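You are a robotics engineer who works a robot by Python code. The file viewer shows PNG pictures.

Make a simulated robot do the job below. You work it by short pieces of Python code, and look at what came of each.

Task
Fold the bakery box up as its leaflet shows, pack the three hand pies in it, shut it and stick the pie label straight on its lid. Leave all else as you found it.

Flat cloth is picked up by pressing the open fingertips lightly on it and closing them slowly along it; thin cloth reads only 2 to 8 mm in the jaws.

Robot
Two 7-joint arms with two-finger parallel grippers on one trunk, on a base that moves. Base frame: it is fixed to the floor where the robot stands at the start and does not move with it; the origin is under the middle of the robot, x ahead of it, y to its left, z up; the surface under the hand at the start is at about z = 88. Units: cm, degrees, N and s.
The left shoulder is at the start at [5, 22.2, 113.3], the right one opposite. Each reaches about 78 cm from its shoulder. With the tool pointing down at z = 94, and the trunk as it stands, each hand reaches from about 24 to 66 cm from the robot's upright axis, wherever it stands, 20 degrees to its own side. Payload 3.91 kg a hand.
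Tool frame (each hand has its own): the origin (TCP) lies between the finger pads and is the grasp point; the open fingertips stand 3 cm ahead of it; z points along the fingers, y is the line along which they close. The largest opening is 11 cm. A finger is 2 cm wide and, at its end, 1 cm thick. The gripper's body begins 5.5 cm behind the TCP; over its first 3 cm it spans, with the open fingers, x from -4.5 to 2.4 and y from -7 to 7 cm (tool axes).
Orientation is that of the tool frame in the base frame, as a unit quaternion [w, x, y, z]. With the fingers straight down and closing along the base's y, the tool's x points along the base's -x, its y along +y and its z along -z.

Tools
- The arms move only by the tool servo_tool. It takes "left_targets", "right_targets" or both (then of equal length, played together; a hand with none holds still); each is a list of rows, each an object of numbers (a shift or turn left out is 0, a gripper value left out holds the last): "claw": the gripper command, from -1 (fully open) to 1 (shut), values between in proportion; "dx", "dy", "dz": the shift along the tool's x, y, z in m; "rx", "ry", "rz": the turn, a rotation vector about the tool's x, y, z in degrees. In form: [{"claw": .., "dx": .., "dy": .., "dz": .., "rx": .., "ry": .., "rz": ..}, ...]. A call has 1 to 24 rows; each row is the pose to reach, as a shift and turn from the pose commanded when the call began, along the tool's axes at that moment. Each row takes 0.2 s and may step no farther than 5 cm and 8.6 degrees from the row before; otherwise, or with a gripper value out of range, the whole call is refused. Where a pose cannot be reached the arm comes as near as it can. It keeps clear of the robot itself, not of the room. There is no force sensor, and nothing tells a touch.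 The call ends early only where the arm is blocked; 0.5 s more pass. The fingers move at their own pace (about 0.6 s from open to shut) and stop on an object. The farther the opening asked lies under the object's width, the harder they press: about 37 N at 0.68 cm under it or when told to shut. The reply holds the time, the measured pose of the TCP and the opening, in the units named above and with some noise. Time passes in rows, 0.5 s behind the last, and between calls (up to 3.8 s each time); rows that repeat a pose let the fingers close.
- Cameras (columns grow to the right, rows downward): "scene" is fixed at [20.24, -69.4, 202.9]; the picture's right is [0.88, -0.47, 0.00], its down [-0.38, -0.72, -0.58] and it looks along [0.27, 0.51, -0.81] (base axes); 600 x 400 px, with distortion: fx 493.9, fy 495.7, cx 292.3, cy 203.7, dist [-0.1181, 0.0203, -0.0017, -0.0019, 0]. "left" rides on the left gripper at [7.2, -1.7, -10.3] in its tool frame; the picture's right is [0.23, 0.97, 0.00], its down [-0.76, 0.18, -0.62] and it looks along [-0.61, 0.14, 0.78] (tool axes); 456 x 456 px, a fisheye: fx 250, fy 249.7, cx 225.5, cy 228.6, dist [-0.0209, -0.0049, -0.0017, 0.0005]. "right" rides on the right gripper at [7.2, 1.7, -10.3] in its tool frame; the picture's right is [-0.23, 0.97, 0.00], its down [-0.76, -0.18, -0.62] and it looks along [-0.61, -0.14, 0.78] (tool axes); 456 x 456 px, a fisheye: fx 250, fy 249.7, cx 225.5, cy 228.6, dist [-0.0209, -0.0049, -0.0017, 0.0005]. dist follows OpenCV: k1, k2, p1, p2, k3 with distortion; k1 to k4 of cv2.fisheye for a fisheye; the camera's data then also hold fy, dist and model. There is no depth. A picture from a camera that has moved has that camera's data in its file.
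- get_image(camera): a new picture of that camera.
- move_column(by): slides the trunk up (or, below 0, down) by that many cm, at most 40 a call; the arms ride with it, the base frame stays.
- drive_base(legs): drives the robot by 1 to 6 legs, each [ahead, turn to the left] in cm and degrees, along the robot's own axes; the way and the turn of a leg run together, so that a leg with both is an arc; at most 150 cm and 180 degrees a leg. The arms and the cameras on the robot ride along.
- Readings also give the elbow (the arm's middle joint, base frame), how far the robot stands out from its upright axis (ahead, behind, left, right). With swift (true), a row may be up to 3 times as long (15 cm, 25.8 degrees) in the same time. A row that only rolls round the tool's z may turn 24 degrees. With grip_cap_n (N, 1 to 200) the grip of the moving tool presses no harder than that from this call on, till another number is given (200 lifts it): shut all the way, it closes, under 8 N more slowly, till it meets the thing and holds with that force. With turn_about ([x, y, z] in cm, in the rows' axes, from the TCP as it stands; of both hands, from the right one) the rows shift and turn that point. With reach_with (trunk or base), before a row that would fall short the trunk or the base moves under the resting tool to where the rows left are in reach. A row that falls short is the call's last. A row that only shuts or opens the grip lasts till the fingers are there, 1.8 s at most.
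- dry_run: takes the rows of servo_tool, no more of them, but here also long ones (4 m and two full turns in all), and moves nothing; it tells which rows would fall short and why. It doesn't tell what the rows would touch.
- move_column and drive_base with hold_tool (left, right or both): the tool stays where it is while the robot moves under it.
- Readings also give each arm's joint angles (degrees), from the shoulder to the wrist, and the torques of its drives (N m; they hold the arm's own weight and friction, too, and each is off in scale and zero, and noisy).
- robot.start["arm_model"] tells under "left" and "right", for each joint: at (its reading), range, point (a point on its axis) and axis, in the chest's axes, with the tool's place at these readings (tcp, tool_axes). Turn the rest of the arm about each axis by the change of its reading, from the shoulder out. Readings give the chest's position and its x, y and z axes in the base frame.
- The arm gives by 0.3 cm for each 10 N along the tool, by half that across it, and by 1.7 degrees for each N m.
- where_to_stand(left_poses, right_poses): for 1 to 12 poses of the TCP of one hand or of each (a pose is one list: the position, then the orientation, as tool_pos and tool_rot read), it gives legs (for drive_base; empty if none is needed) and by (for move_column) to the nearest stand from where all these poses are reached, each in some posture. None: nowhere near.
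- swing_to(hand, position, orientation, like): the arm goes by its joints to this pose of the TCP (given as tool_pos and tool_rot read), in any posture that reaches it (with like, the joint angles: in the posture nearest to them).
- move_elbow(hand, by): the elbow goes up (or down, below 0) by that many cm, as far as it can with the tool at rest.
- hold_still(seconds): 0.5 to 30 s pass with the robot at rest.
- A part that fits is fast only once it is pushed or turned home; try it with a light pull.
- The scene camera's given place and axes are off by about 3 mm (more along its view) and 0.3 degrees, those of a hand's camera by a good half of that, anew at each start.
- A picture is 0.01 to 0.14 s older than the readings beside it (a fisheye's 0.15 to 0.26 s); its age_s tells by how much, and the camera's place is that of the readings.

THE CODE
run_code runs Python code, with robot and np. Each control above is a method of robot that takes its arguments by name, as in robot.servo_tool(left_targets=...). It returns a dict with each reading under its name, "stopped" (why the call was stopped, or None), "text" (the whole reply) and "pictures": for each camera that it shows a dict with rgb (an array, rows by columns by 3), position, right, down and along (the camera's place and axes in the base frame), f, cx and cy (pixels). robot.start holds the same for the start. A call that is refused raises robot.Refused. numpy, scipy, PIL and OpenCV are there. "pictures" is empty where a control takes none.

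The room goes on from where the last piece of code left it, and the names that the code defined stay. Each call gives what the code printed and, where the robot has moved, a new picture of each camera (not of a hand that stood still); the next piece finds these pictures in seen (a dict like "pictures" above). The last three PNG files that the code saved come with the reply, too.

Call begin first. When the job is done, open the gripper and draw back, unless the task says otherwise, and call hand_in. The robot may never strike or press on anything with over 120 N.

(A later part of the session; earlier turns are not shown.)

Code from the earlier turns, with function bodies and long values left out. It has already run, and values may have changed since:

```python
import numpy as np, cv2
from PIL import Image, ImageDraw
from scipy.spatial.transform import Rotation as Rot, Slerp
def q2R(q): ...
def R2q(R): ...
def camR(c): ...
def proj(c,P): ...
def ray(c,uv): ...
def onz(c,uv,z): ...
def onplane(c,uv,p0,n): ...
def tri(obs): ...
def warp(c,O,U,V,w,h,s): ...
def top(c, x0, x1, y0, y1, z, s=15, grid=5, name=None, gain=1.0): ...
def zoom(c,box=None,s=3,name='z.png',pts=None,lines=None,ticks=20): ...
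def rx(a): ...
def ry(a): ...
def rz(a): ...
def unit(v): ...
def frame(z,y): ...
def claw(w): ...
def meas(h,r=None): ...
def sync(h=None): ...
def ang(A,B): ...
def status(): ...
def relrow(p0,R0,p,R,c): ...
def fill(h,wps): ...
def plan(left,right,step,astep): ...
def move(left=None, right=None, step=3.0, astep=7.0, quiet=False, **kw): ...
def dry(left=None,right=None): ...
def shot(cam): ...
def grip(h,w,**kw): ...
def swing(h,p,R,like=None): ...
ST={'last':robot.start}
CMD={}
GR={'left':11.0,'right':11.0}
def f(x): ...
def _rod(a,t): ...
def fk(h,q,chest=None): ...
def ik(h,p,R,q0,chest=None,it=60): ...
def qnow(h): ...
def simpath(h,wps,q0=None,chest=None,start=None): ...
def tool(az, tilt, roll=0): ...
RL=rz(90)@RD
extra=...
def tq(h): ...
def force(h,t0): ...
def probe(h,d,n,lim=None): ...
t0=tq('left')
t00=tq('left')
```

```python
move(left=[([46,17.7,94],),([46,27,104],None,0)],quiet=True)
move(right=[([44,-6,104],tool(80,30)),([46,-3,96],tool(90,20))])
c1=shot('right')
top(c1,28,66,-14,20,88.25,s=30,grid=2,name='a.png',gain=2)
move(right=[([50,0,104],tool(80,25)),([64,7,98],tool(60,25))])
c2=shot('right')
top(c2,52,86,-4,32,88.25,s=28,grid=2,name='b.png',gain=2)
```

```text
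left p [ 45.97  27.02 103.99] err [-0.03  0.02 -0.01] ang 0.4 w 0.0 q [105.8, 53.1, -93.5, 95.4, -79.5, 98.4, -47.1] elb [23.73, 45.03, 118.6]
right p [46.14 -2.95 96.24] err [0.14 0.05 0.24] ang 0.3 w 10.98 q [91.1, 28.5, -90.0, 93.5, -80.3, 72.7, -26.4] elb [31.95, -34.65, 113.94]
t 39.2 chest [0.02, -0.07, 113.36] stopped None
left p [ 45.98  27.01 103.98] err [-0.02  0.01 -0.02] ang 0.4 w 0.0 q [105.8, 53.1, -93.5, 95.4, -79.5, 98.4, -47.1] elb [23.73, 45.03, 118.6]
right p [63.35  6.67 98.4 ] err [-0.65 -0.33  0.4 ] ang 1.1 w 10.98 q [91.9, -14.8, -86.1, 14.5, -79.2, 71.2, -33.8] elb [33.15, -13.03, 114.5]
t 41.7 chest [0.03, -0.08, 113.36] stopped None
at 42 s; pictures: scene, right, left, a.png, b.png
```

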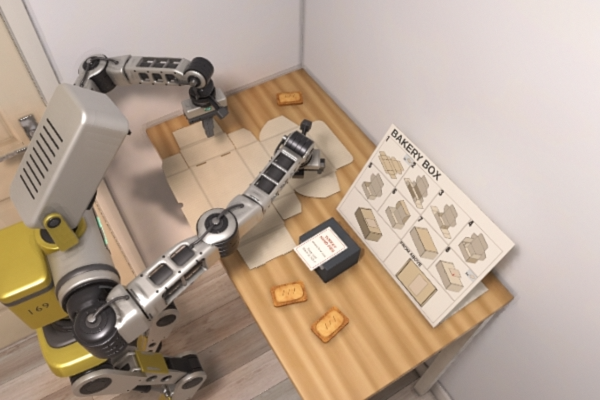

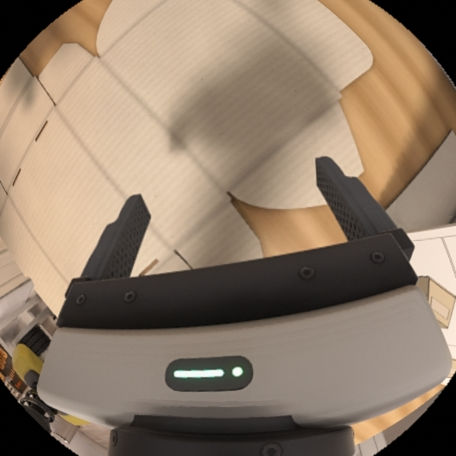

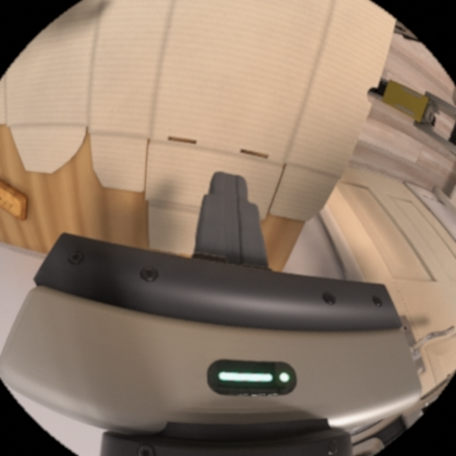

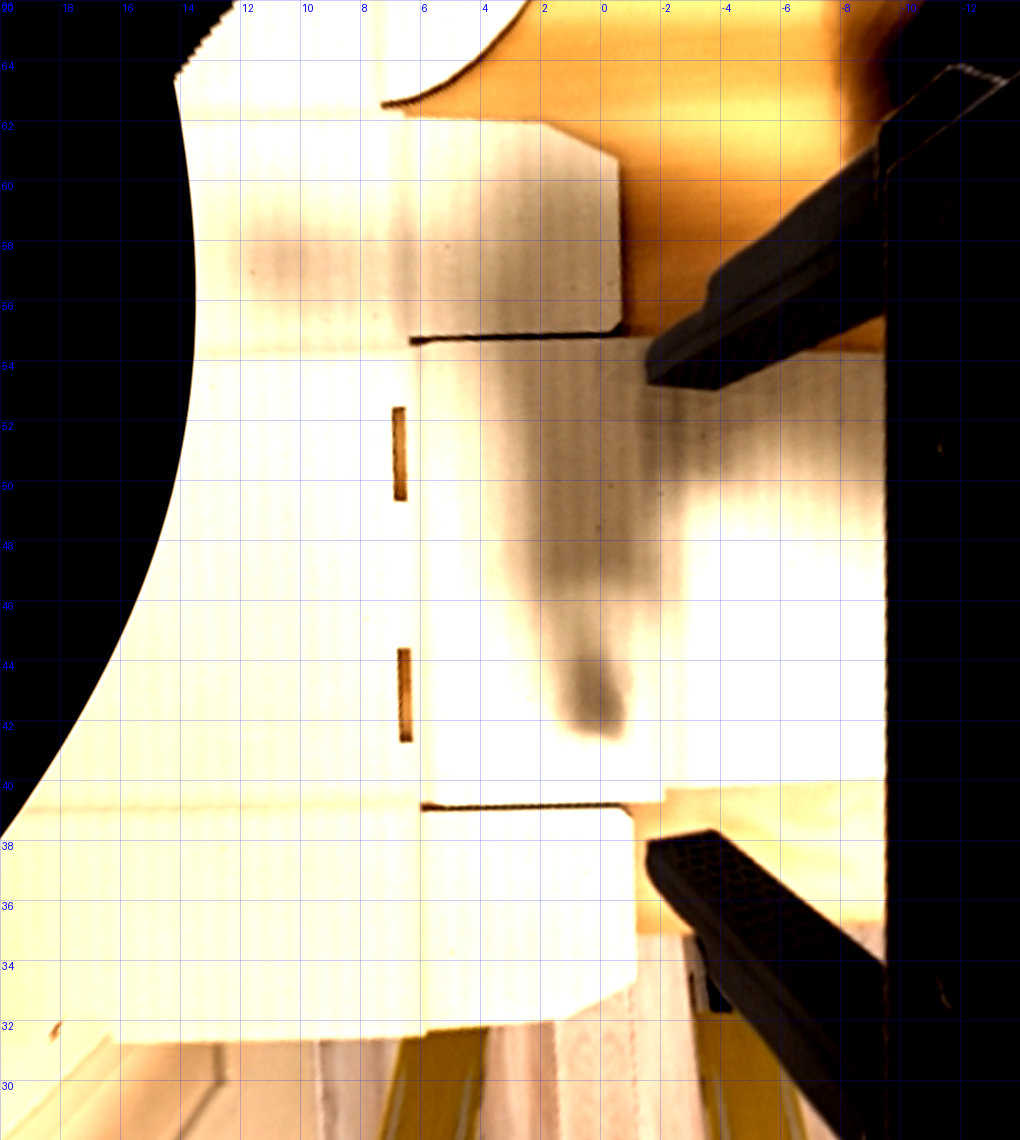

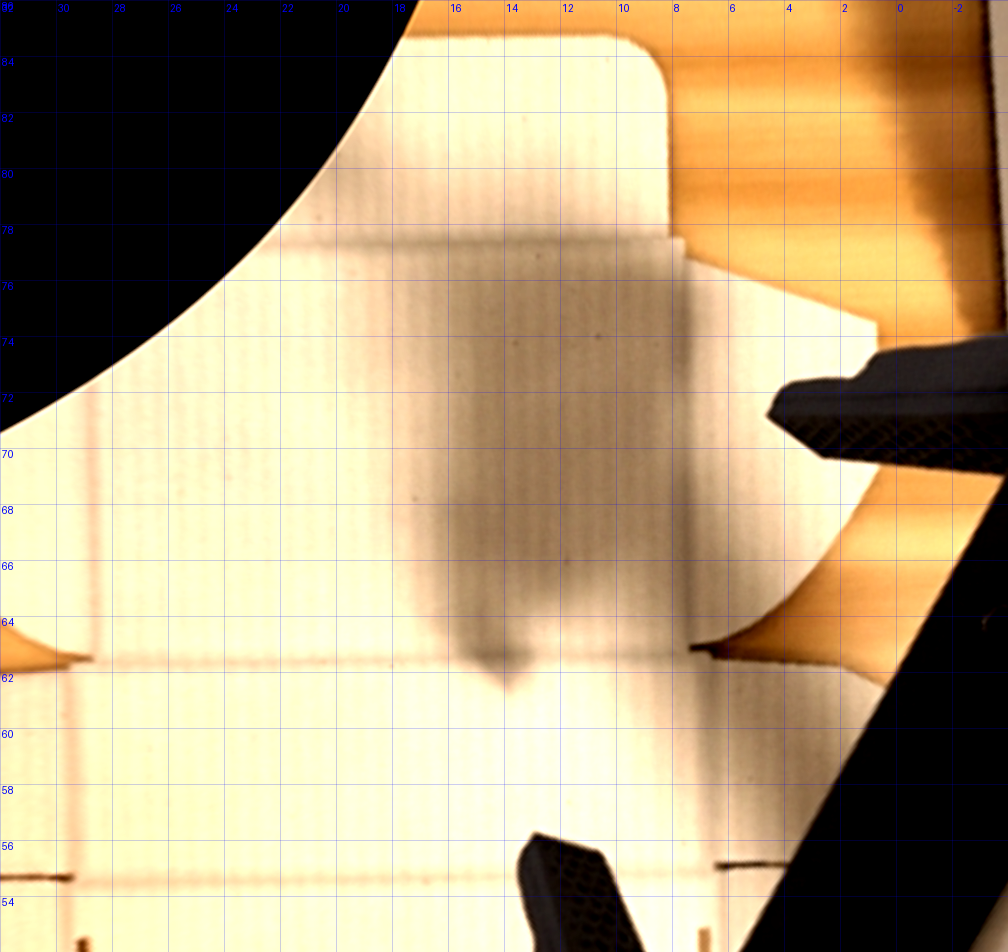

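```python
boxm=r'''
ZB=88.2
def T4(R=np.eye(3),t=(0,0,0)):
    M=np.eye(4); M[:3,:3]=R; M[:3,3]=t; return M
def child(M,pt,az,a):
    # child frame: x away from the crease, z = inner face; folds toward +z
    return M@T4(rz(az),[pt[0],pt[1],0])@T4(ry(-a))
def rect(l,w): return [(0,-w),(l,-w),(l,w),(0,w)]
def frames(b):
    g=lambda k:b.get(k,0.0)
    M=T4(rz(b['yaw'])@ry(-g('pitch'))@rx(g('roll')),[b['x'],b['y'],ZB+g('dz')]); F={}
    F['floor']=(M,[(-7.6,-11.75),(7.6,-11.75),(7.6,11.75),(-7.6,11.75)])
    F['F']=(child(M,(-7.6,0),180,g('F')),rect(7.85,11.45))
    F['B']=(child(M,(7.6,0),0,g('B')),rect(7.85,11.45))
    for w,s,nm in (('F',1,'EFR'),('F',-1,'EFL'),('B',1,'EBL'),('B',-1,'EBR')):
        F[nm]=(child(F[w][0],(0,s*11.45),s*90,g(nm)),[(l,-s*h) for l,h in [(0,.25),(7.15,.3),(7.15,6.1),(4.5,7.4),(0,7.6)]])
    for s,n in ((1,'L'),(-1,'R')):
        F['S'+n]=(child(M,(0,s*11.75),s*90,g('S'+n)),rect(7.9,7.75))
        F['K'+n]=(child(F['S'+n][0],(7.9,0),0,g('K'+n)),rect(0.7,7.3))
        F['I'+n]=(child(F['K'+n][0],(0.7,0),0,g('I'+n)),[(0,-7.3),(7.75,-7.1),(7.75,7.1),(0,7.3)])
    F['L']=(child(F['B'][0],(7.85,0),0,g('L')),rect(14.85,10.65))
    F['T']=(child(F['L'][0],(14.85,0),0,g('T')),[(0,-10.1),(5.4,-10.1),(6.8,-9.5),(7.4,-8.1),(7.4,8.1),(6.8,9.5),(5.4,10.1),(0,10.1)])
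    for s,n in ((1,'DL'),(-1,'DR')):
        F[n]=(child(F['L'][0],(0,s*10.65),s*90,g(n)),[(t,-s*q) for q,t in [(0.3,0),(1.4,2.7),(3.5,4.9),(6.7,6.8),(11.9,6.8),(14.3,0)]])
    return F
def ppt(b,n,l,w=0,h=0): return (frames(b)[n][0]@np.array([l,w,h,1.]))[:3]
def polys(b,names=None):
    return {n:np.array([(M@[x,y,0,1])[:3] for x,y in P+P[:1]]) for n,(M,P) in frames(b).items() if names is None or n in names}
def over(c,b,box=None,s=2,name='a.png',names=None,pts=None): return zoom(c,box,s,name,lines=list(polys(b,names).values()),pts=pts)
_SAMP={}
def samples(b):
    out={}
    for n,(M,P) in frames(b).items():
        if n not in _SAMP:
            P=np.array(P,np.float32); g=np.array([(x,y) for x in np.arange(P[:,0].min(),P[:,0].max(),.5) for y in np.arange(P[:,1].min(),P[:,1].max(),.5) if cv2.pointPolygonTest(P,(float(x),float(y)),False)>=0])
            e=np.concatenate([np.linspace(P[i-1],P[i],int(np.linalg.norm(P[i]-P[i-1])/.3)+2) for i in range(len(P))])
            g=np.vstack([g,e]); _SAMP[n]=np.c_[g,np.zeros(len(g)),np.ones(len(g))]
        out[n]=(_SAMP[n]@M.T)[:,:3]
    return out
def handboxes(h,w):
    s=1 if h=='right' else -1; B={}
    for k,nm in ((1,'f+'),(-1,'f-')):
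        B[nm]=(np.array([0,k*(w/2+.5),1.5]),np.array([1,.5,1.5]))
        B[nm+'u']=(np.array([0,k*(w/2+.75),-2.75]),np.array([1.1,.75,2.75]))
    B['body']=(np.array([-1.05,0,-9.25]),np.array([3.45,max(5.6,w/2+1.6),3.75]))
    B['wrist']=(np.array([0,0,-18.]),np.array([4.2,4.2,5.5]))
    B['cam']=(np.array([8.2,s*1.9,-11.7]),np.array([2.4,2.2,2.6]))
    return B
def sdf(P,p,R,bx):
    d=np.abs((P-p)@R-bx[0])-bx[1]; return np.linalg.norm(np.maximum(d,0),axis=1)+np.minimum(d.max(1),0)
_G=np.array([(a,b,c) for a in np.linspace(-1,1,5) for b in np.linspace(-1,1,5) for c in np.linspace(-1,1,5) if max(abs(a),abs(b),abs(c))==1])
def hpts(p,R,bx): return p+(bx[0]+_G*bx[1])@R.T
def envd(P):
    e=33.85-0.041*P[:,1]
    def bx(d): return np.linalg.norm(np.maximum(d,0),axis=1)+np.minimum(d.max(1),0)
    D={'table':bx(np.c_[e-P[:,0],np.abs(P[:,2]-86.08)-2]),'wall':52.3+0.041*P[:,0]-P[:,1],
       'disp':bx(np.abs((P-[60,-16.3,91.5])@rz(4))-[5.7,5.7,3.7]),
       'leaf':bx(np.abs((P-[78,-24.7,101.2])@rz(4.1)@ry(-60))-[15.1,21,.3])}
    for i,pp in enumerate(PIES): D['pie%d'%i]=bx(np.abs(P-pp)-[4.5,3.3,1.2])
    return D
def clear(h,p,R,w,b,other=None,lim=1.0):
    out={}; HB=handboxes(h,w); S=samples(b) if b is not None else {}
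    for k,bx in HB.items():
        kk=k.rstrip('u')
        for n,P in S.items():
            d=sdf(P,p,R,bx).min(); key=kk+':'+n
            if d<lim: out[key]=min(out.get(key,9),d)
        P=hpts(p,R,bx)
        for n,d in envd(P).items():
            if d.min()<lim: out[kk+':'+n]=min(out.get(kk+':'+n,9),d.min())
        if other is not None:
            oh='left' if h=='right' else 'right'
            for k2,b2 in handboxes(oh,other[2]).items():
                d=min(sdf(P,other[0],other[1],b2).min(),sdf(hpts(other[0],other[1],b2),p,R,bx).min())
                if d<lim+1: out[kk+':other_'+k2]=d
    return {k:round(float(v),1) for k,v in out.items()}
def state(h): return (CMD[h][0],CMD[h][1],GR[h])
def check(h,wps,bs,other=None,lim=0.8,q0=None,chest=None):
    q=qnow(h) if q0 is None else q0; W=fill(h,wps)
    if other is None: other=state('left' if h=='right' else 'right')
    pp,RR=fk(h,q,chest)[:2]
    for i,(p,R,g) in enumerate(W[1:]):
        rv=Rot.from_matrix(RR.T@R).as_rotvec(); n=int(max(np.linalg.norm(p-pp)/5,np.linalg.norm(rv)/.2))+1
        for t in np.linspace(0,1,n+1)[1:]: q,e,el=ik(h,pp+(p-pp)*t,RR@Rot.from_rotvec(rv*t).as_matrix(),q,chest)
        pp,RR=p,R; b=bs[i] if isinstance(bs,list) else bs
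        print(i,p.round(1),'IKERR %.1f'%e if e>.1 else '',q.round(0).astype(int),'el',el.round(0).astype(int),clear(h,p,R,g,b,other,lim))
    return q
def tip(pt,R,off=(0,0,3)): return np.array(pt,float)-R@np.array(off,float)
'''
open('boxm.py','w').write(boxm); exec(boxm)
PIES=[np.array([44.7,-21.3,89.2]),np.array([50,-33.5,89.2]),np.array([78.5,42,89.2])]
BX=dict(x=46.85,y=17.75,yaw=1.1)
move(right=[([48,-4,104],tool(80,30))],left=[([47,22,102],)])
over(c2,BX,name='a.png'); over(shot('left'),BX,name='b.png')
```

```text
left p [ 47.02  22.04 101.81] err [ 0.02  0.04 -0.19] ang 0.4 w 0.0 q [102.0, 45.9, -94.1, 94.7, -81.2, 94.0, -41.0] elb [26.74, 42.23, 118.49]
right p [ 47.46  -4.42 104.54] err [-0.54 -0.42  0.54] ang 0.7 w 10.98 q [93.5, 35.1, -82.0, 95.8, -76.3, 71.1, -20.4] elb [30.39, -37.84, 116.17]
t 43.8 chest [0.11, -0.06, 114.25] stopped None
at 44 s; pictures: scene, right, left, a.png, b.png
```

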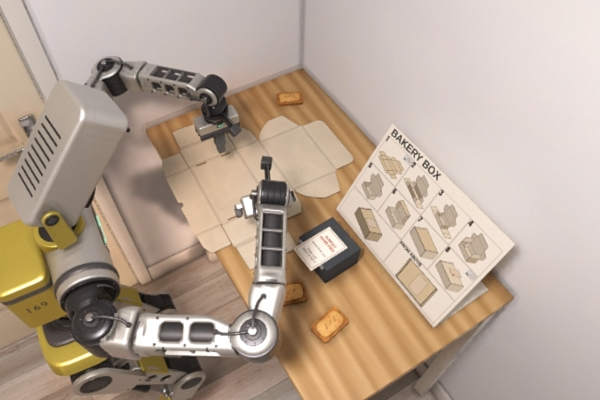

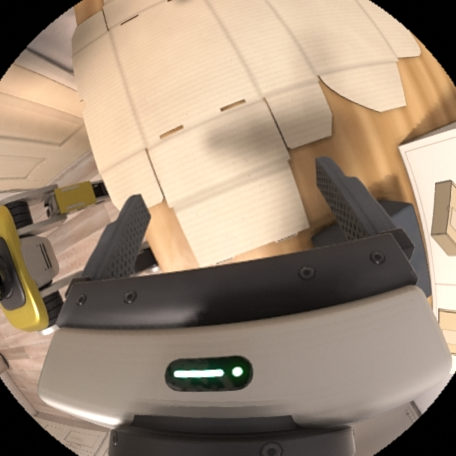

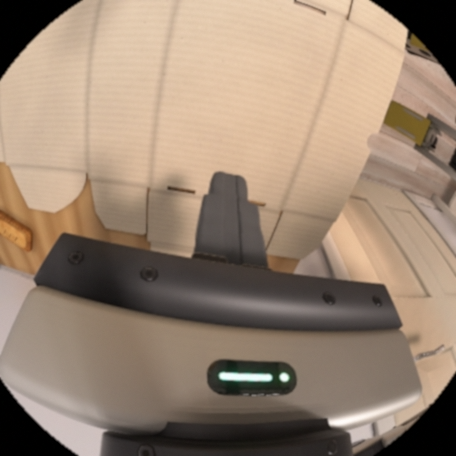

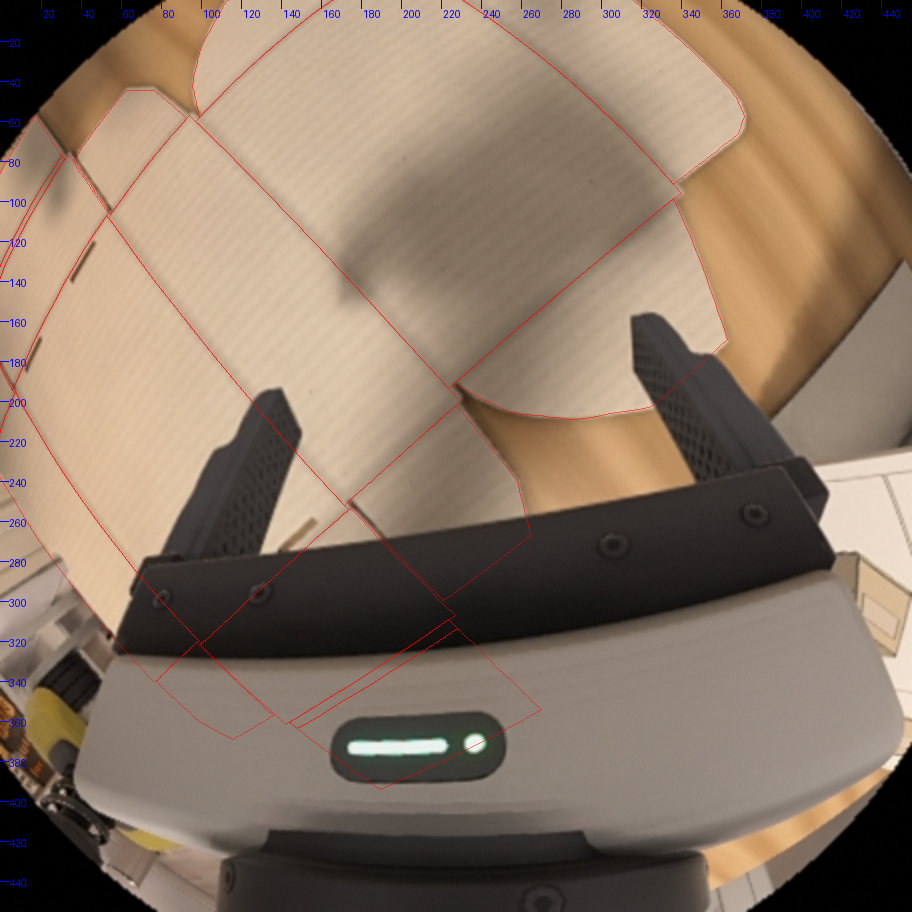

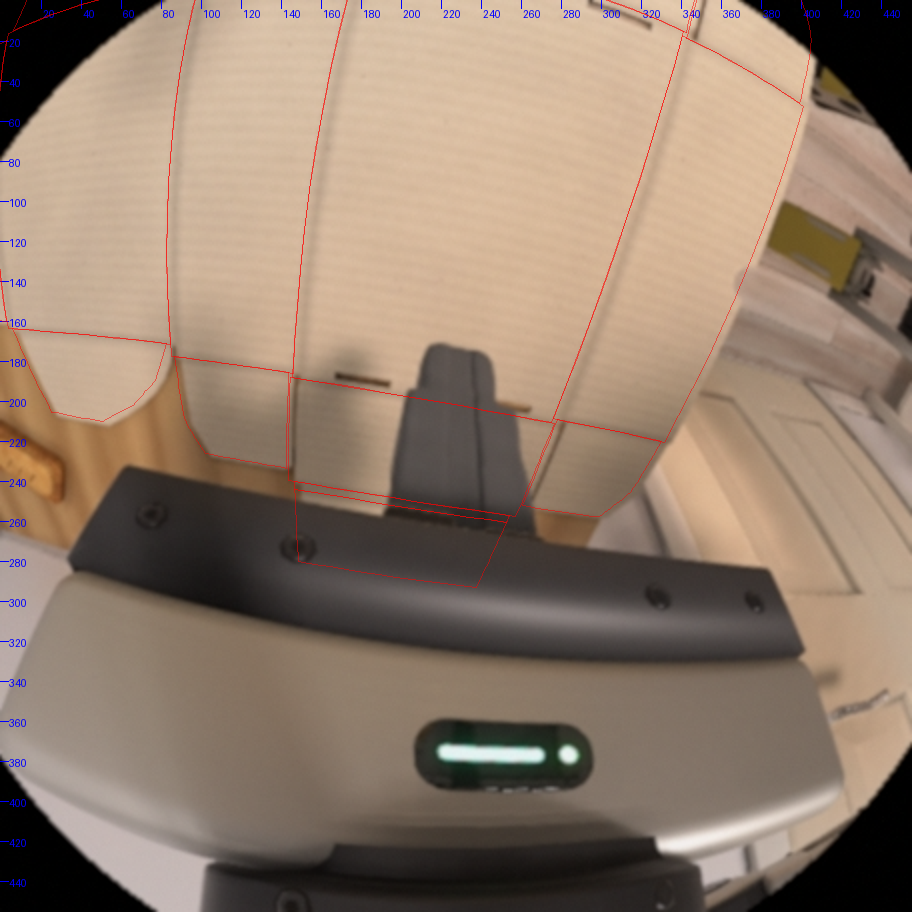

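```python
extra2=r'''
def B_(b,**k): d=dict(b); d.update(k); return d
def push_pose(b,n,l,w,R,wd=0.0,side=-1,gap=0.1,only=None):
    # TCP so that the fingertip's leading corner touches panel n at (l,w) on its outer (side=-1) or inner (+1) face
    M=frames(b)[n][0]; nrm=-side*M[:3,2]; pt=(M@[l,w,side*gap,1])[:3]
    ys=[-wd/2-1,wd/2+1] if only is None else [only*wd/2,only*(wd/2+1)]
    C=np.array([(a,y,3.) for a in (-1,1) for y in ys])@R.T
    cen=R@np.array([0,np.mean(ys),3.]); sup=(C@nrm).max()-cen@nrm
    return pt-nrm*sup-cen
def settle(t=0.5):
    ST['last']=robot.hold_still(seconds=t)
def press(h,d,n=8,lim=8,t0=None):
    t0=tq(h) if t0 is None else t0; d=np.array(d,float)
    for i in range(n):
        move(**{h:[(CMD[h][0]+d,)]},quiet=True); F=force(h,t0)
        if -F@unit(d)>lim: break
    print('press',h,CMD[h][0].round(2),meas(h)[0],F.round(1))
'''
open('extra2.py','w').write(extra2); exec(extra2)
settle(1); status(); sync('right')
BX=dict(x=46.75,y=17.75,yaw=1.1)
Rr=tool(35,55)
hold=(np.array([49.5,21,91.0]),RL,0.0)
W=[([36,2,100],Rr,0.0),(tip([29.5,12,93],Rr,(1,0,3)),),(tip([29.5,12,86.6],Rr,(1,0,3)),),(tip([31.9,12.5,86.6],Rr,(1,0,3)),)]
Bs=[BX]*4
for a in [10,25,40,55,70,85,100,115]:
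    b=B_(BX,F=a); W.append((push_pose(b,'F',6.2,5,Rr),)); Bs.append(b)
check('right',W,Bs,other=hold)
dry(right=W)
```

```text
left p [ 47.    22.07 101.83] err [ 0.    0.07 -0.17] ang 0.4 w 0.0 q [102.0, 46.0, -94.1, 94.7, -81.2, 94.0, -41.1] elb [26.74, 42.23, 118.49]
right p [ 47.5   -4.39 104.56] err [-0.5  -0.39  0.56] ang 0.7 w 10.98 q [93.5, 35.0, -82.0, 95.5, -76.2, 71.3, -20.4] elb [30.8, -37.79, 115.85]
t 44.8 chest [0.1, -0.06, 114.25] stopped None
0 [ 36.   2. 100.]  [  82   28  -92  140 -153   80   81] el [ 32 -34 110] {}
1 [27.  10.3 93.9]  [  81   -2 -109  133 -163   97  103] el [ 34 -19 109] {}
2 [27.  10.3 87.5]  [  90  -13 -127  127 -164   89  126] el [ 34 -14 113] {}
3 [29.4 10.8 87.5]  [  92  -11 -127  124 -164   83  124] el [ 34 -15 114] {'f+:F': 0.5}
4 [30.9 11.1 89.9]  [  96   -9 -123  125 -160   80  122] el [ 34 -16 116] {'f+:F': -0.5, 'f+:table': 0.1, 'f-:F': -0.4, 'f-:table': 0.4}
5 [31.1 11.1 91.4]  [  98   -8 -121  126 -158   80  121] el [ 34 -17 117] {'f+:F': -0.4, 'f+:table': 0.8, 'f-:F': -0.1}
6 [31.6 11.1 92.8]  [ 100   -6 -119  127 -156   79  119] el [ 34 -17 119] {'f+:F': 0.1, 'f-:F': 0.5}
7 [32.5 11.1 94.2]  [ 102   -5 -117  126 -154   77  118] el [ 34 -18 120] {'f+:F': 0.2, 'f-:F': 0.6}
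8 [33.8 11.1 95.3]  [ 104   -3 -116  126 -152   74  116] el [ 34 -19 121] {'f+:F': 0.2, 'f-:F': 0.7}
9 [35.5 11.2 96. ]  [ 105   -1 -116  124 -151   71  114] el [ 34 -20 121] {'f+:F': 0.1, 'f-:F': 0.7}
10 [37.3 11.2 96.2]  [ 106    1 -116  121 -151   67  112] el [ 34 -21 122] {'f+:F': 0.2, 'f-:F': 0.7}
11 [39.2 11.2 95.8]  [ 105    2 -117  118 -151   64  110] el [ 34 -21 121] {'f+:F': 0.2, 'f-:F': 0.6}
every row is in reach
at 45 s; pictures: scene
```

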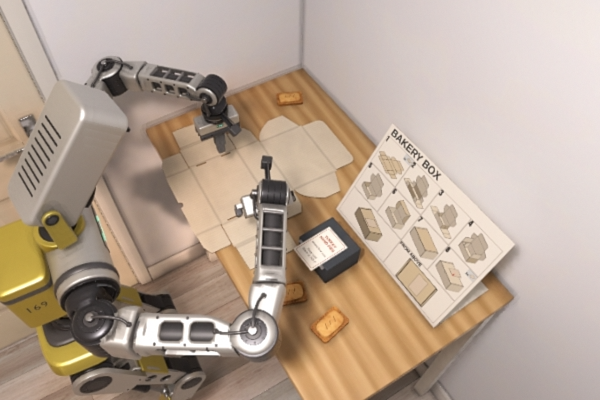

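```python
move(left=[([49.5,21,93],),([49.5,21,91.6],)],quiet=True)
press('left',[0,0,-0.25],4,lim=8)
move(right=[([40,-2,104],tool(55,45),0.0)]+W[:2],quiet=True)
move(right=W[2:4],step=1)
```

```text
press left [49.5  21.   90.85] [49.41 20.98 91.25] [-5.2  3.1 11.4]
left p [49.56 20.9  91.21] err [ 0.06 -0.1   0.36] ang 0.4 w 0.0 q [91.2, 41.4, -98.8, 88.5, -88.8, 82.2, -42.9] elb [28.57, 40.64, 114.32]
right p [29.27 10.6  87.14] err [-0.15 -0.16 -0.36] ang 0.6 w 0.02 q [93.6, -11.5, -128.0, 124.4, -163.9, 82.4, 125.9] elb [33.95, -14.58, 114.26]
t 53.3 chest [-0.09, -0.0, 114.0] stopped None
at 53 s; pictures: scene, right, left
```

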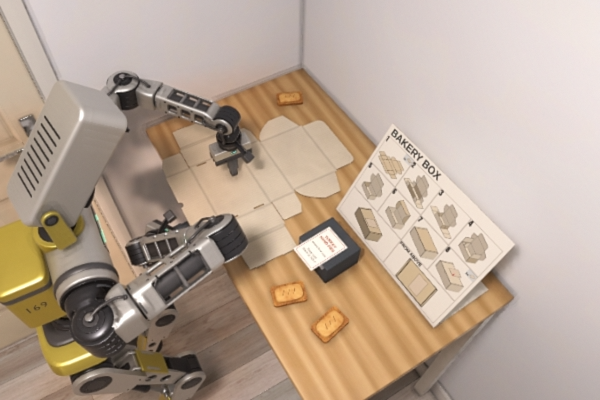

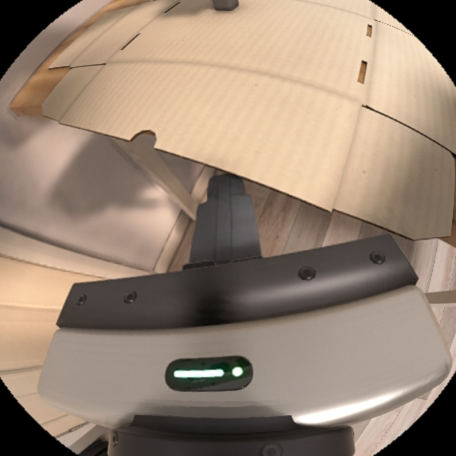

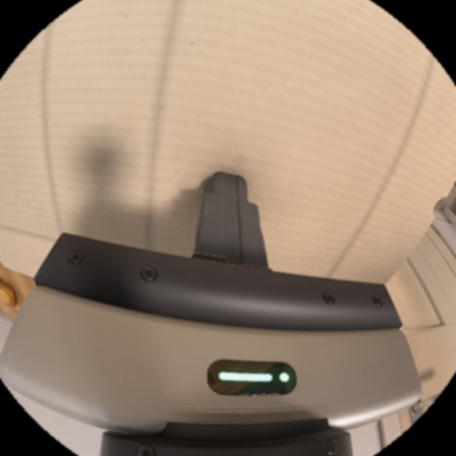

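```python
move(right=[([29.9,10.9,87.8],),([30.0,10.9,90.3],)]+W[5:8],step=0.7)
c=shot('right'); over(c,B_(BX,F=55),(0,0,456,300),2,'a.png')
```

```text
left p [49.75 20.98 91.56] err [ 0.25 -0.02  0.71] ang 0.6 w 0.0 q [91.0, 41.3, -98.8, 88.2, -89.2, 81.7, -42.9] elb [28.74, 40.32, 114.43]
right p [32.13 10.83 93.77] err [-0.39 -0.27 -0.42] ang 0.8 w 0.02 q [103.3, -4.8, -118.7, 127.1, -154.1, 75.9, 119.2] elb [33.93, -17.8, 119.99]
t 56.6 chest [-0.15, 0.02, 114.47] stopped None
at 57 s; pictures: scene, right, a.png
```

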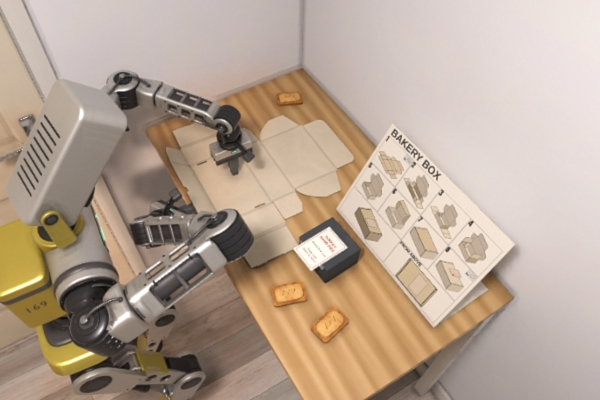

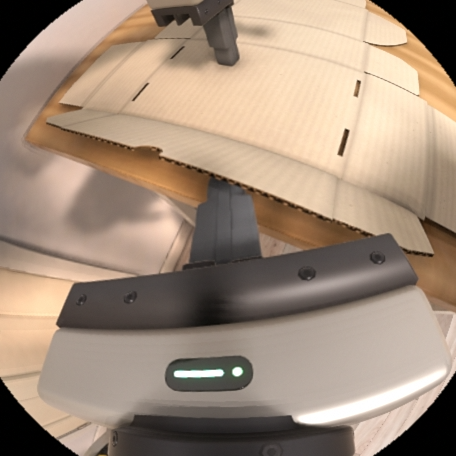

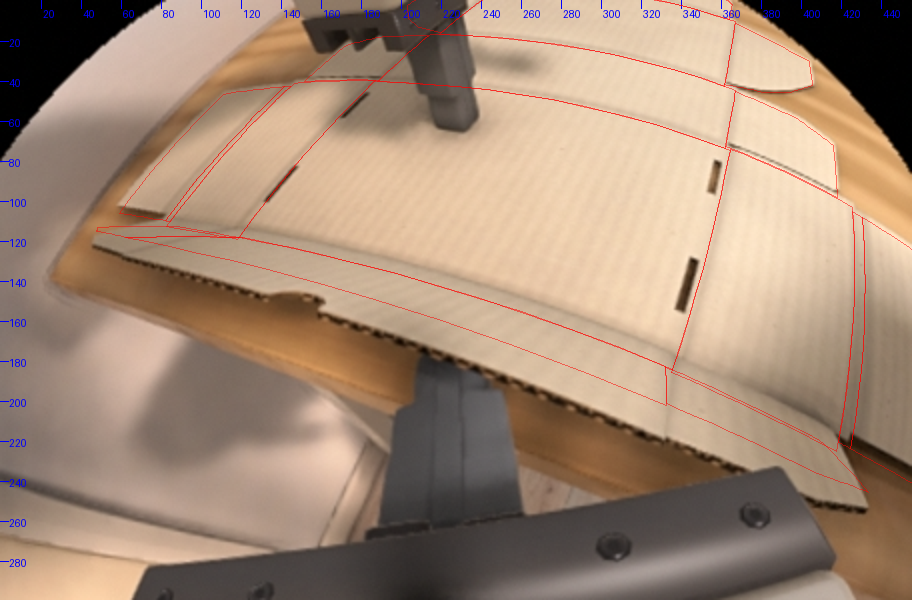

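```python
print(tq('left'))
move(left=[(None,)]*3,right=[(None,)]*3); print(tq('left'))
print(ST['last']['text'])
```

```text
[ 6.58 -1.4   1.84  1.18  0.88  0.2  -0.01]
left p [49.75 20.98 91.57] err [ 0.25 -0.02  0.72] ang 0.6 w 0.0 q [91.0, 41.3, -98.8, 88.2, -89.2, 81.7, -42.9] elb [28.74, 40.32, 114.43]
right p [32.14 10.83 93.8 ] err [-0.38 -0.27 -0.39] ang 0.8 w 0.02 q [103.3, -4.8, -118.6, 127.1, -154.1, 75.9, 119.2] elb [33.93, -17.8, 119.99]
t 57.3 chest [-0.15, 0.02, 114.47] stopped None
[ 6.49 -1.2   1.89  1.21  0.89  0.16 -0.01]
time_s: 57.3
left_tool_pos: [49.75, 20.98, 91.57]
left_tool_rot: [-0.003, 0.709, -0.705, 0.003]
left_gripper_width: 0.0
left_joint angles: [91.0, 41.3, -98.8, 88.2, -89.2, 81.7, -42.9]
left_joint torques: [6.49, -1.2, 1.89, 1.21, 0.89, 0.16, -0.01]
left_elbow: [28.74, 40.32, 114.43]
right_tool_pos: [32.14, 10.83, 93.8]
right_tool_rot: [-0.14, 0.848, 0.27, 0.435]
right_gripper_width: 0.02
right_joint angles: [103.3, -4.8, -118.6, 127.1, -154.1, 75.9, 119.2]
right_joint torques: [11.17, 2.52, 5.52, -1.94, -1.42, 0.92, -0.04]
right_elbow: [33.93, -17.8, 119.99]
left joints allow a turn about the tool's z of: [120.0, -210.0]
right joints allow a turn about the tool's z of: [80.0, -60.0]
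trunk travel left (down, up): [-38.3, 9.9]
robot x, y, heading: [0.15, -0.21, 0.2]
stands out: [55.3, 29.3, 47.0, 29.3]
chest position: [-0.15, 0.02, 114.47]
chest axes: [[1.0, 0.0, 0.0008], [0.0, 1.0, 0.0003], [-0.0008, -0.0003, 1.0]]
at 57 s; pictures: scene
```

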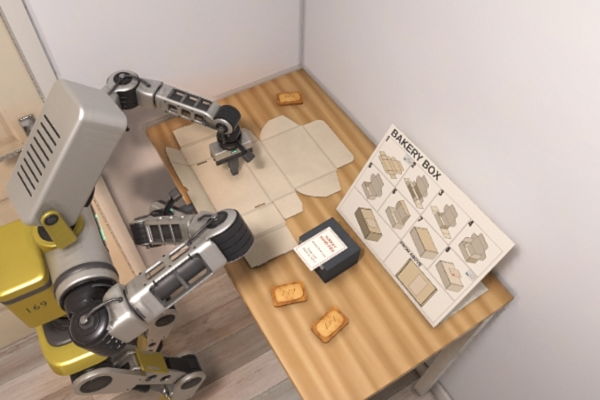

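```python
move(left=[(CMD['left'][0]+[0,0,-0.25],)],quiet=True)
tA=tq('right')
off=np.array([0.35,0.25,0.3])
for a in [70,85,100,112]:
    move(right=[(push_pose(B_(BX,F=a),'F',6.2,5,Rr)+off,)],step=0.6,quiet=True)
    print(a,meas('right')[0]-CMD['right'][0],meas('left')[0],tq('right'))
c=shot('right'); cl=shot('left'); over(c,B_(BX,F=112),(0,0,456,300),2,'a.png',names=['F','EFL','EFR','floor','SL','SR'])
move(right=[(push_pose(B_(BX,F=a),'F',6.2,5,Rr)+off,) for a in [100,85,70,55]],step=1)
c=shot('right'); over(c,B_(BX,F=80),(0,0,456,300),2,'b.png',names=['F','EFL','EFR','floor','SL','SR'])
```

```text
70 [-0.33433134 -0.17039012 -0.26453542] [49.74 20.98 91.52] [11.49  2.26  7.07 -2.09 -1.85  0.63 -0.1 ]
85 [-0.34760293 -0.25213455 -0.21243795] [49.75 20.98 91.52] [12.26  3.54  6.56 -2.43 -1.48  1.05 -0.04]
100 [-0.23991037 -0.10770067 -0.18599547] [49.72 20.99 91.42] [12.77  3.8   6.16 -3.11 -1.63  0.89 -0.08]
112 [-0.45967146 -0.26668957 -0.42085424] [49.75 20.97 91.43] [12.52  3.85  6.25 -3.79 -1.62  0.97 -0.07]
left p [49.67 20.95 91.26] err [ 0.17 -0.05  0.66] ang 0.6 w 0.0 q [90.9, 41.3, -98.8, 88.2, -89.3, 81.5, -42.9] elb [28.84, 40.23, 114.5]
right p [32.79 11.28 94.22] err [-0.08 -0.07 -0.27] ang 0.4 w 0.02 q [104.2, -4.7, -118.1, 126.0, -153.4, 74.7, 118.5] elb [34.04, -17.98, 120.31]
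t 64.2 chest [-0.04, -0.08, 114.15] stopped None
at 64 s; pictures: scene, right, a.png, b.png
```

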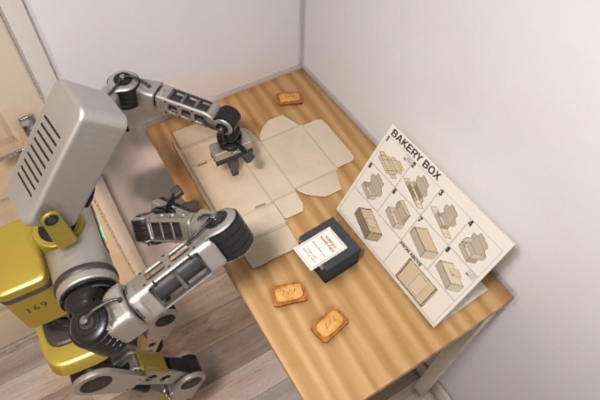

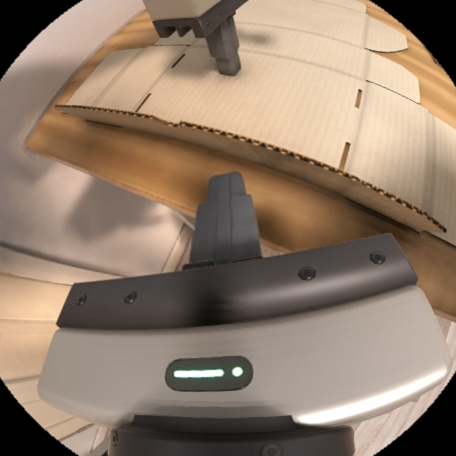

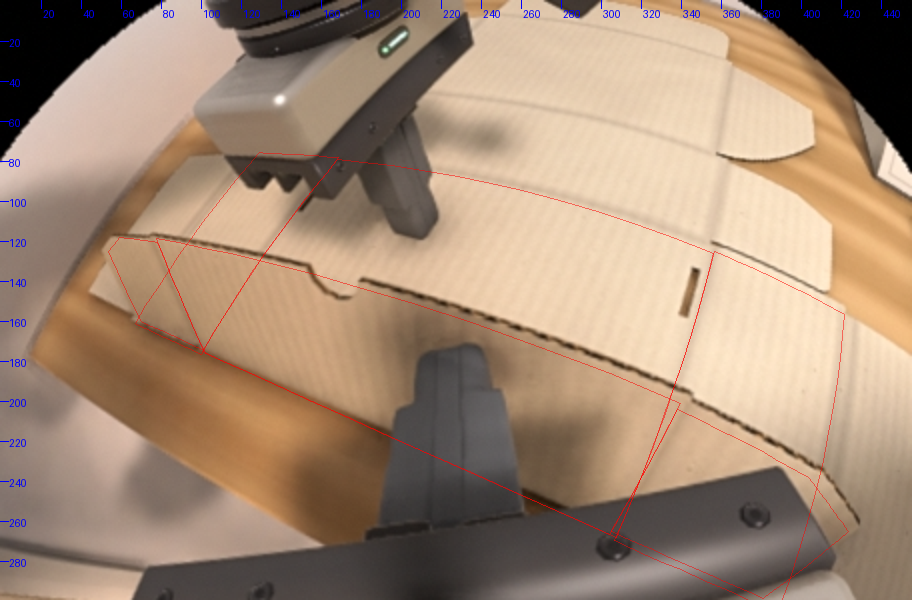

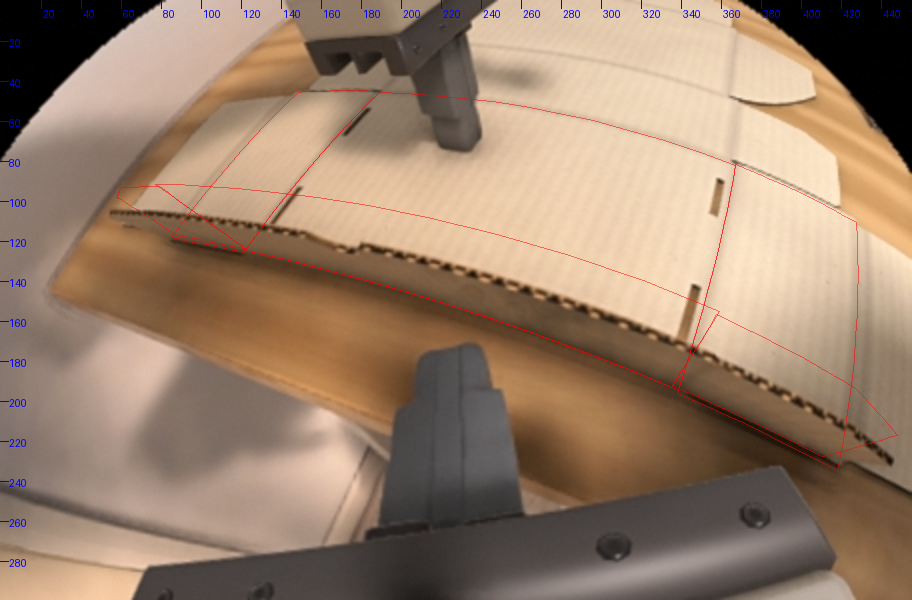

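```python
extra3=r'''
from scipy.optimize import least_squares
def fitb(b,keys,obs,show=True):
    # obs: (cam,uv,panel,(l,w)) point, or (cam,uv,panel,(l,w),(l2,w2)) anywhere on that edge
    def res(x):
        bb=B_(b,**dict(zip(keys,x))); F=frames(bb); r=[]
        for o in obs:
            M=F[o[2]][0]; A=(M@[o[3][0],o[3][1],0,1])[:3]
            if len(o)==4: r+=list(proj(o[0],A)[0]-o[1])
            else:
                Bp=(M@[o[4][0],o[4][1],0,1])[:3]; n=unit(np.cross(A-o[0]['position'],Bp-o[0]['position']))
                r.append(float(ray(o[0],o[1])[0]@n)*o[0]['f'])
        return np.array(r)
    s=least_squares(res,[b.get(k,0.0) for k in keys])
    if show: print({k:round(float(v),2) for k,v in zip(keys,s.x)},'res',s.fun.round(1))
    return B_(b,**{k:float(v) for k,v in zip(keys,s.x)})
def wall_edge(n): return (n,(7.85,-11),(7.85,11))
'''
open('extra3.py','w').write(extra3); exec(extra3)
b1=fitb(B_(BX,F=70),['F'],[(c,(240,136),*wall_edge('F')),(c,(300,156),*wall_edge('F')),(c,(120,112),*wall_edge('F'))])
settle(20); c3=shot('right')
im=np.vstack([c['rgb'][90:200],c3['rgb'][90:200]]); Image.fromarray(im).resize((912,440),Image.BICUBIC).save('a.png')
```

```text
{'F': 70.71} res [-0.8 -0.7  2.1]
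at 84 s; pictures: scene, a.png
```

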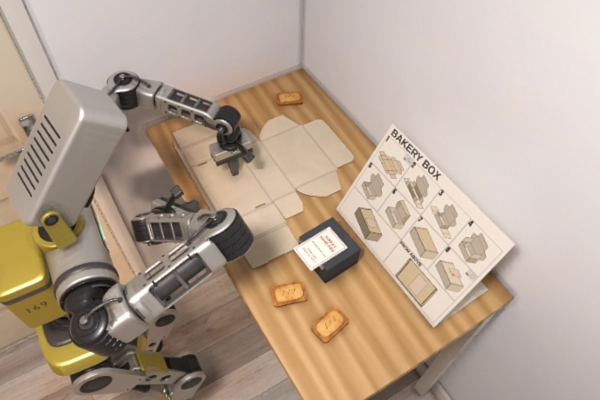

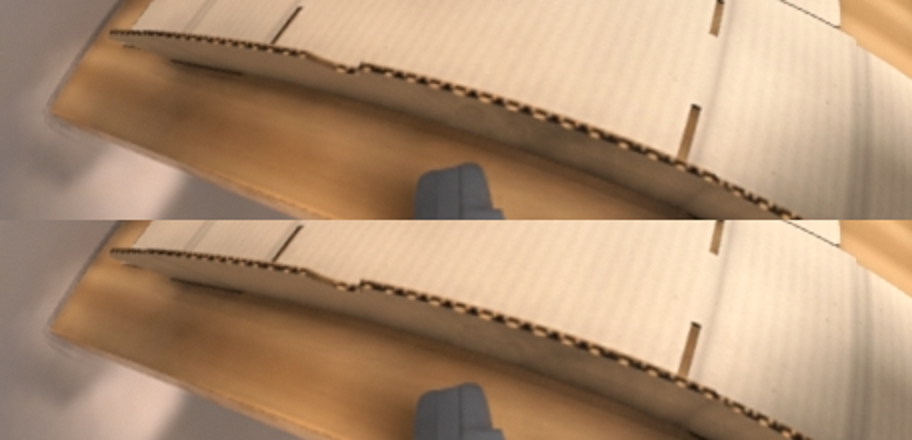

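```python
As=[70,85,100,112,124,135]
W=[(push_pose(B_(BX,F=a),'F',6.0,5,Rr)+off,) for a in As]
check('right',W,[B_(BX,F=a) for a in As])
print(clear('left',*state('left'),B_(BX,F=140)))
move(right=W,step=0.7)
c=shot('right'); over(c,B_(BX,F=135),(0,0,456,300),2,'a.png',names=['F','EFL','EFR','floor','SL','SR'])
move(right=W[::-1][1:],step=1,quiet=True)
c=shot('right'); over(c,B_(BX,F=90),(0,0,456,300),2,'b.png',names=['F','EFL','EFR','floor','SL','SR'])
```

```text
0 [34.3 11.4 95.4]  [ 106   -3 -117  125 -151   72  116] el [ 34 -19 121] {'f+:F': -0.0, 'f-:F': 0.3}
1 [35.9 11.4 96.1]  [ 107   -1 -117  123 -150   69  114] el [ 34 -20 122] {'f+:F': -0.1, 'f-:F': 0.3}
2 [37.7 11.4 96.3]  [ 107    0 -117  120 -150   65  113] el [ 34 -21 122] {'f+:F': 0.1, 'f-:F': 0.4}
3 [39.1 11.5 96.1]  [ 107    1 -118  118 -150   63  111] el [ 34 -21 122] {'f+:F': 0.0, 'f-:F': 0.4}
4 [40.4 11.5 95.5]  [ 106    1 -119  116 -151   60  110] el [ 34 -21 122] {'f+:F': 0.1, 'f-:F': 0.4}
5 [41.3 11.5 95. ]  [ 106    1 -119  114 -152   59  110] el [ 34 -21 121] {'f+:F': 0.2, 'f-:F': 0.5}
{'f+:floor': -0.4, 'f+:table': -0.5, 'f-:floor': -0.4, 'f-:table': -0.5}
left p [49.67 20.93 91.26] err [ 0.17 -0.07  0.66] ang 0.6 w 0.0 q [90.9, 41.3, -98.8, 88.2, -89.4, 81.5, -42.9] elb [28.84, 40.23, 114.5]
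right p [40.91 11.34 94.88] err [-0.4  -0.18 -0.1 ] ang 0.6 w 0.02 q [105.2, 2.0, -119.4, 114.7, -152.4, 58.7, 109.8] elb [34.03, -21.37, 121.2]
t 87.6 chest [-0.09, -0.09, 114.13] stopped None
at 91 s; pictures: scene, right, a.png, b.png
```

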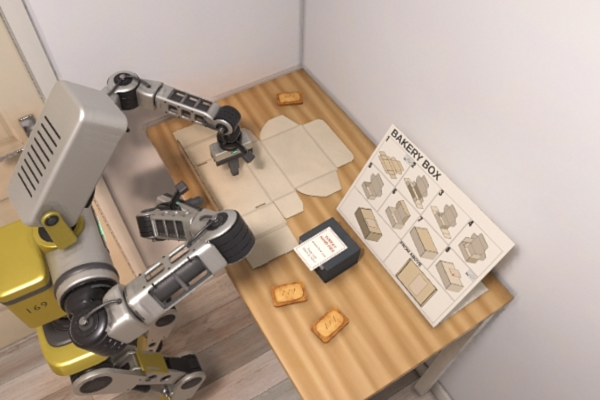

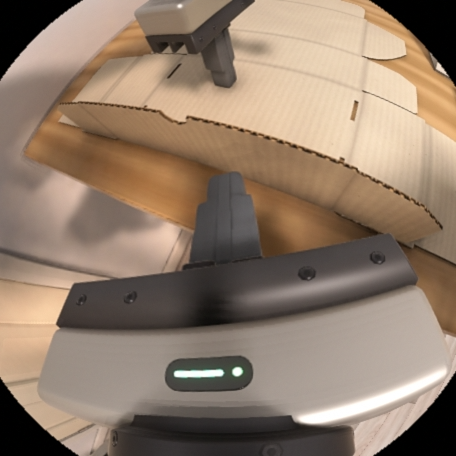

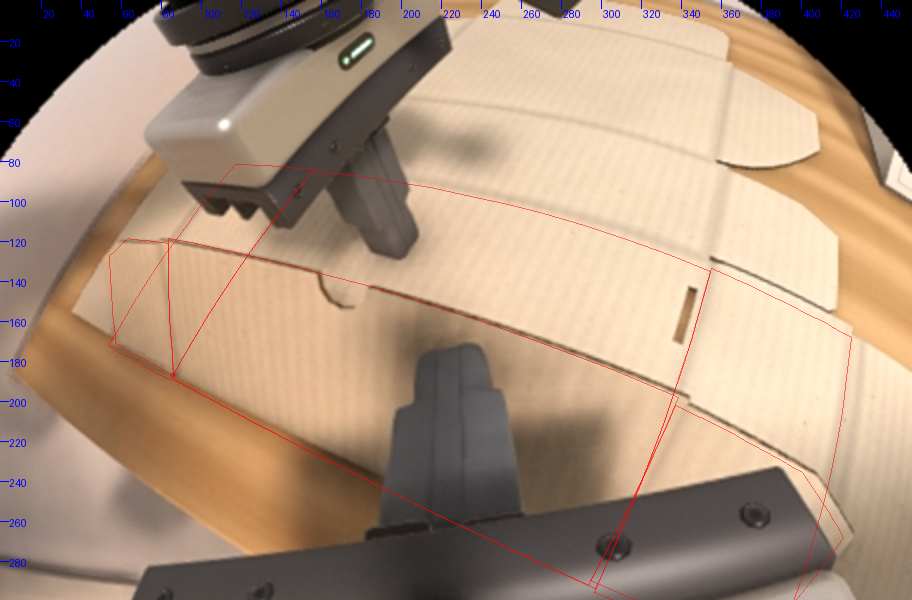

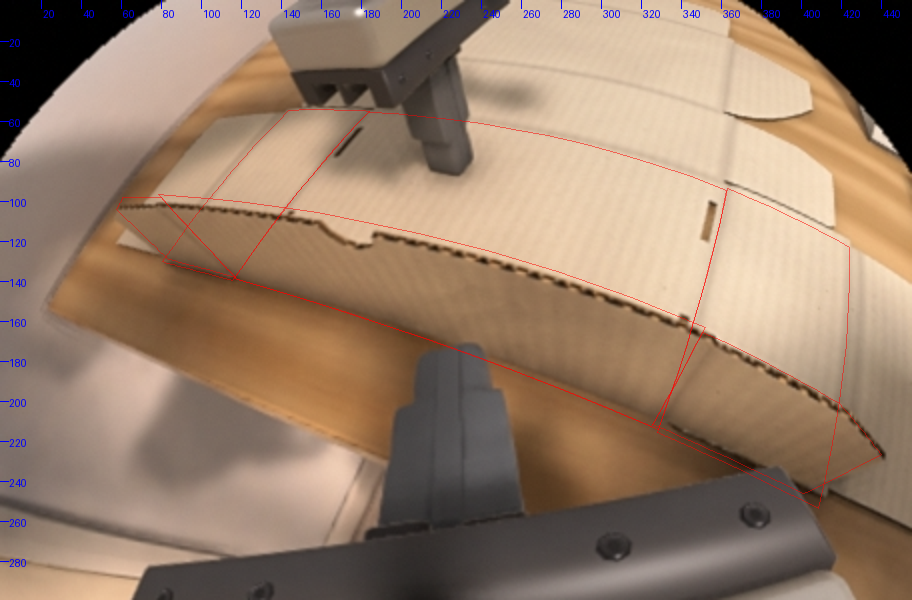

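```python
BX=B_(BX,F=88)
move(right=[([32,7,101],),([38,-4,106],tool(55,55)),([46,-14,107],tool(80,65),5.0)],quiet=True)
move(left=[([49.5,21,95],),([47,19,104],),([39,14.7,103],RL,3.5)])
cr=shot('right'); cl=shot('left')
over(cr,BX,(0,0,456,280),2,'a.png'); over(cl,BX,(0,0,456,280),2,'b.png')
```

```text
left p [ 38.92  14.56 102.87] err [-0.08 -0.14 -0.13] ang 0.4 w 3.49 q [104.4, 43.1, -91.6, 113.1, -77.1, 93.1, -19.5] elb [27.29, 40.87, 119.59]
right p [ 46.11 -14.17 106.81] err [ 0.11 -0.17 -0.19] ang 0.4 w 5.0 q [96.7, 63.9, -97.1, 104.0, -31.5, 45.3, -65.8] elb [19.88, -48.08, 115.68]
t 96.6 chest [0.17, 0.03, 114.04] stopped None
at 97 s; pictures: scene, right, left, a.png, b.png
```

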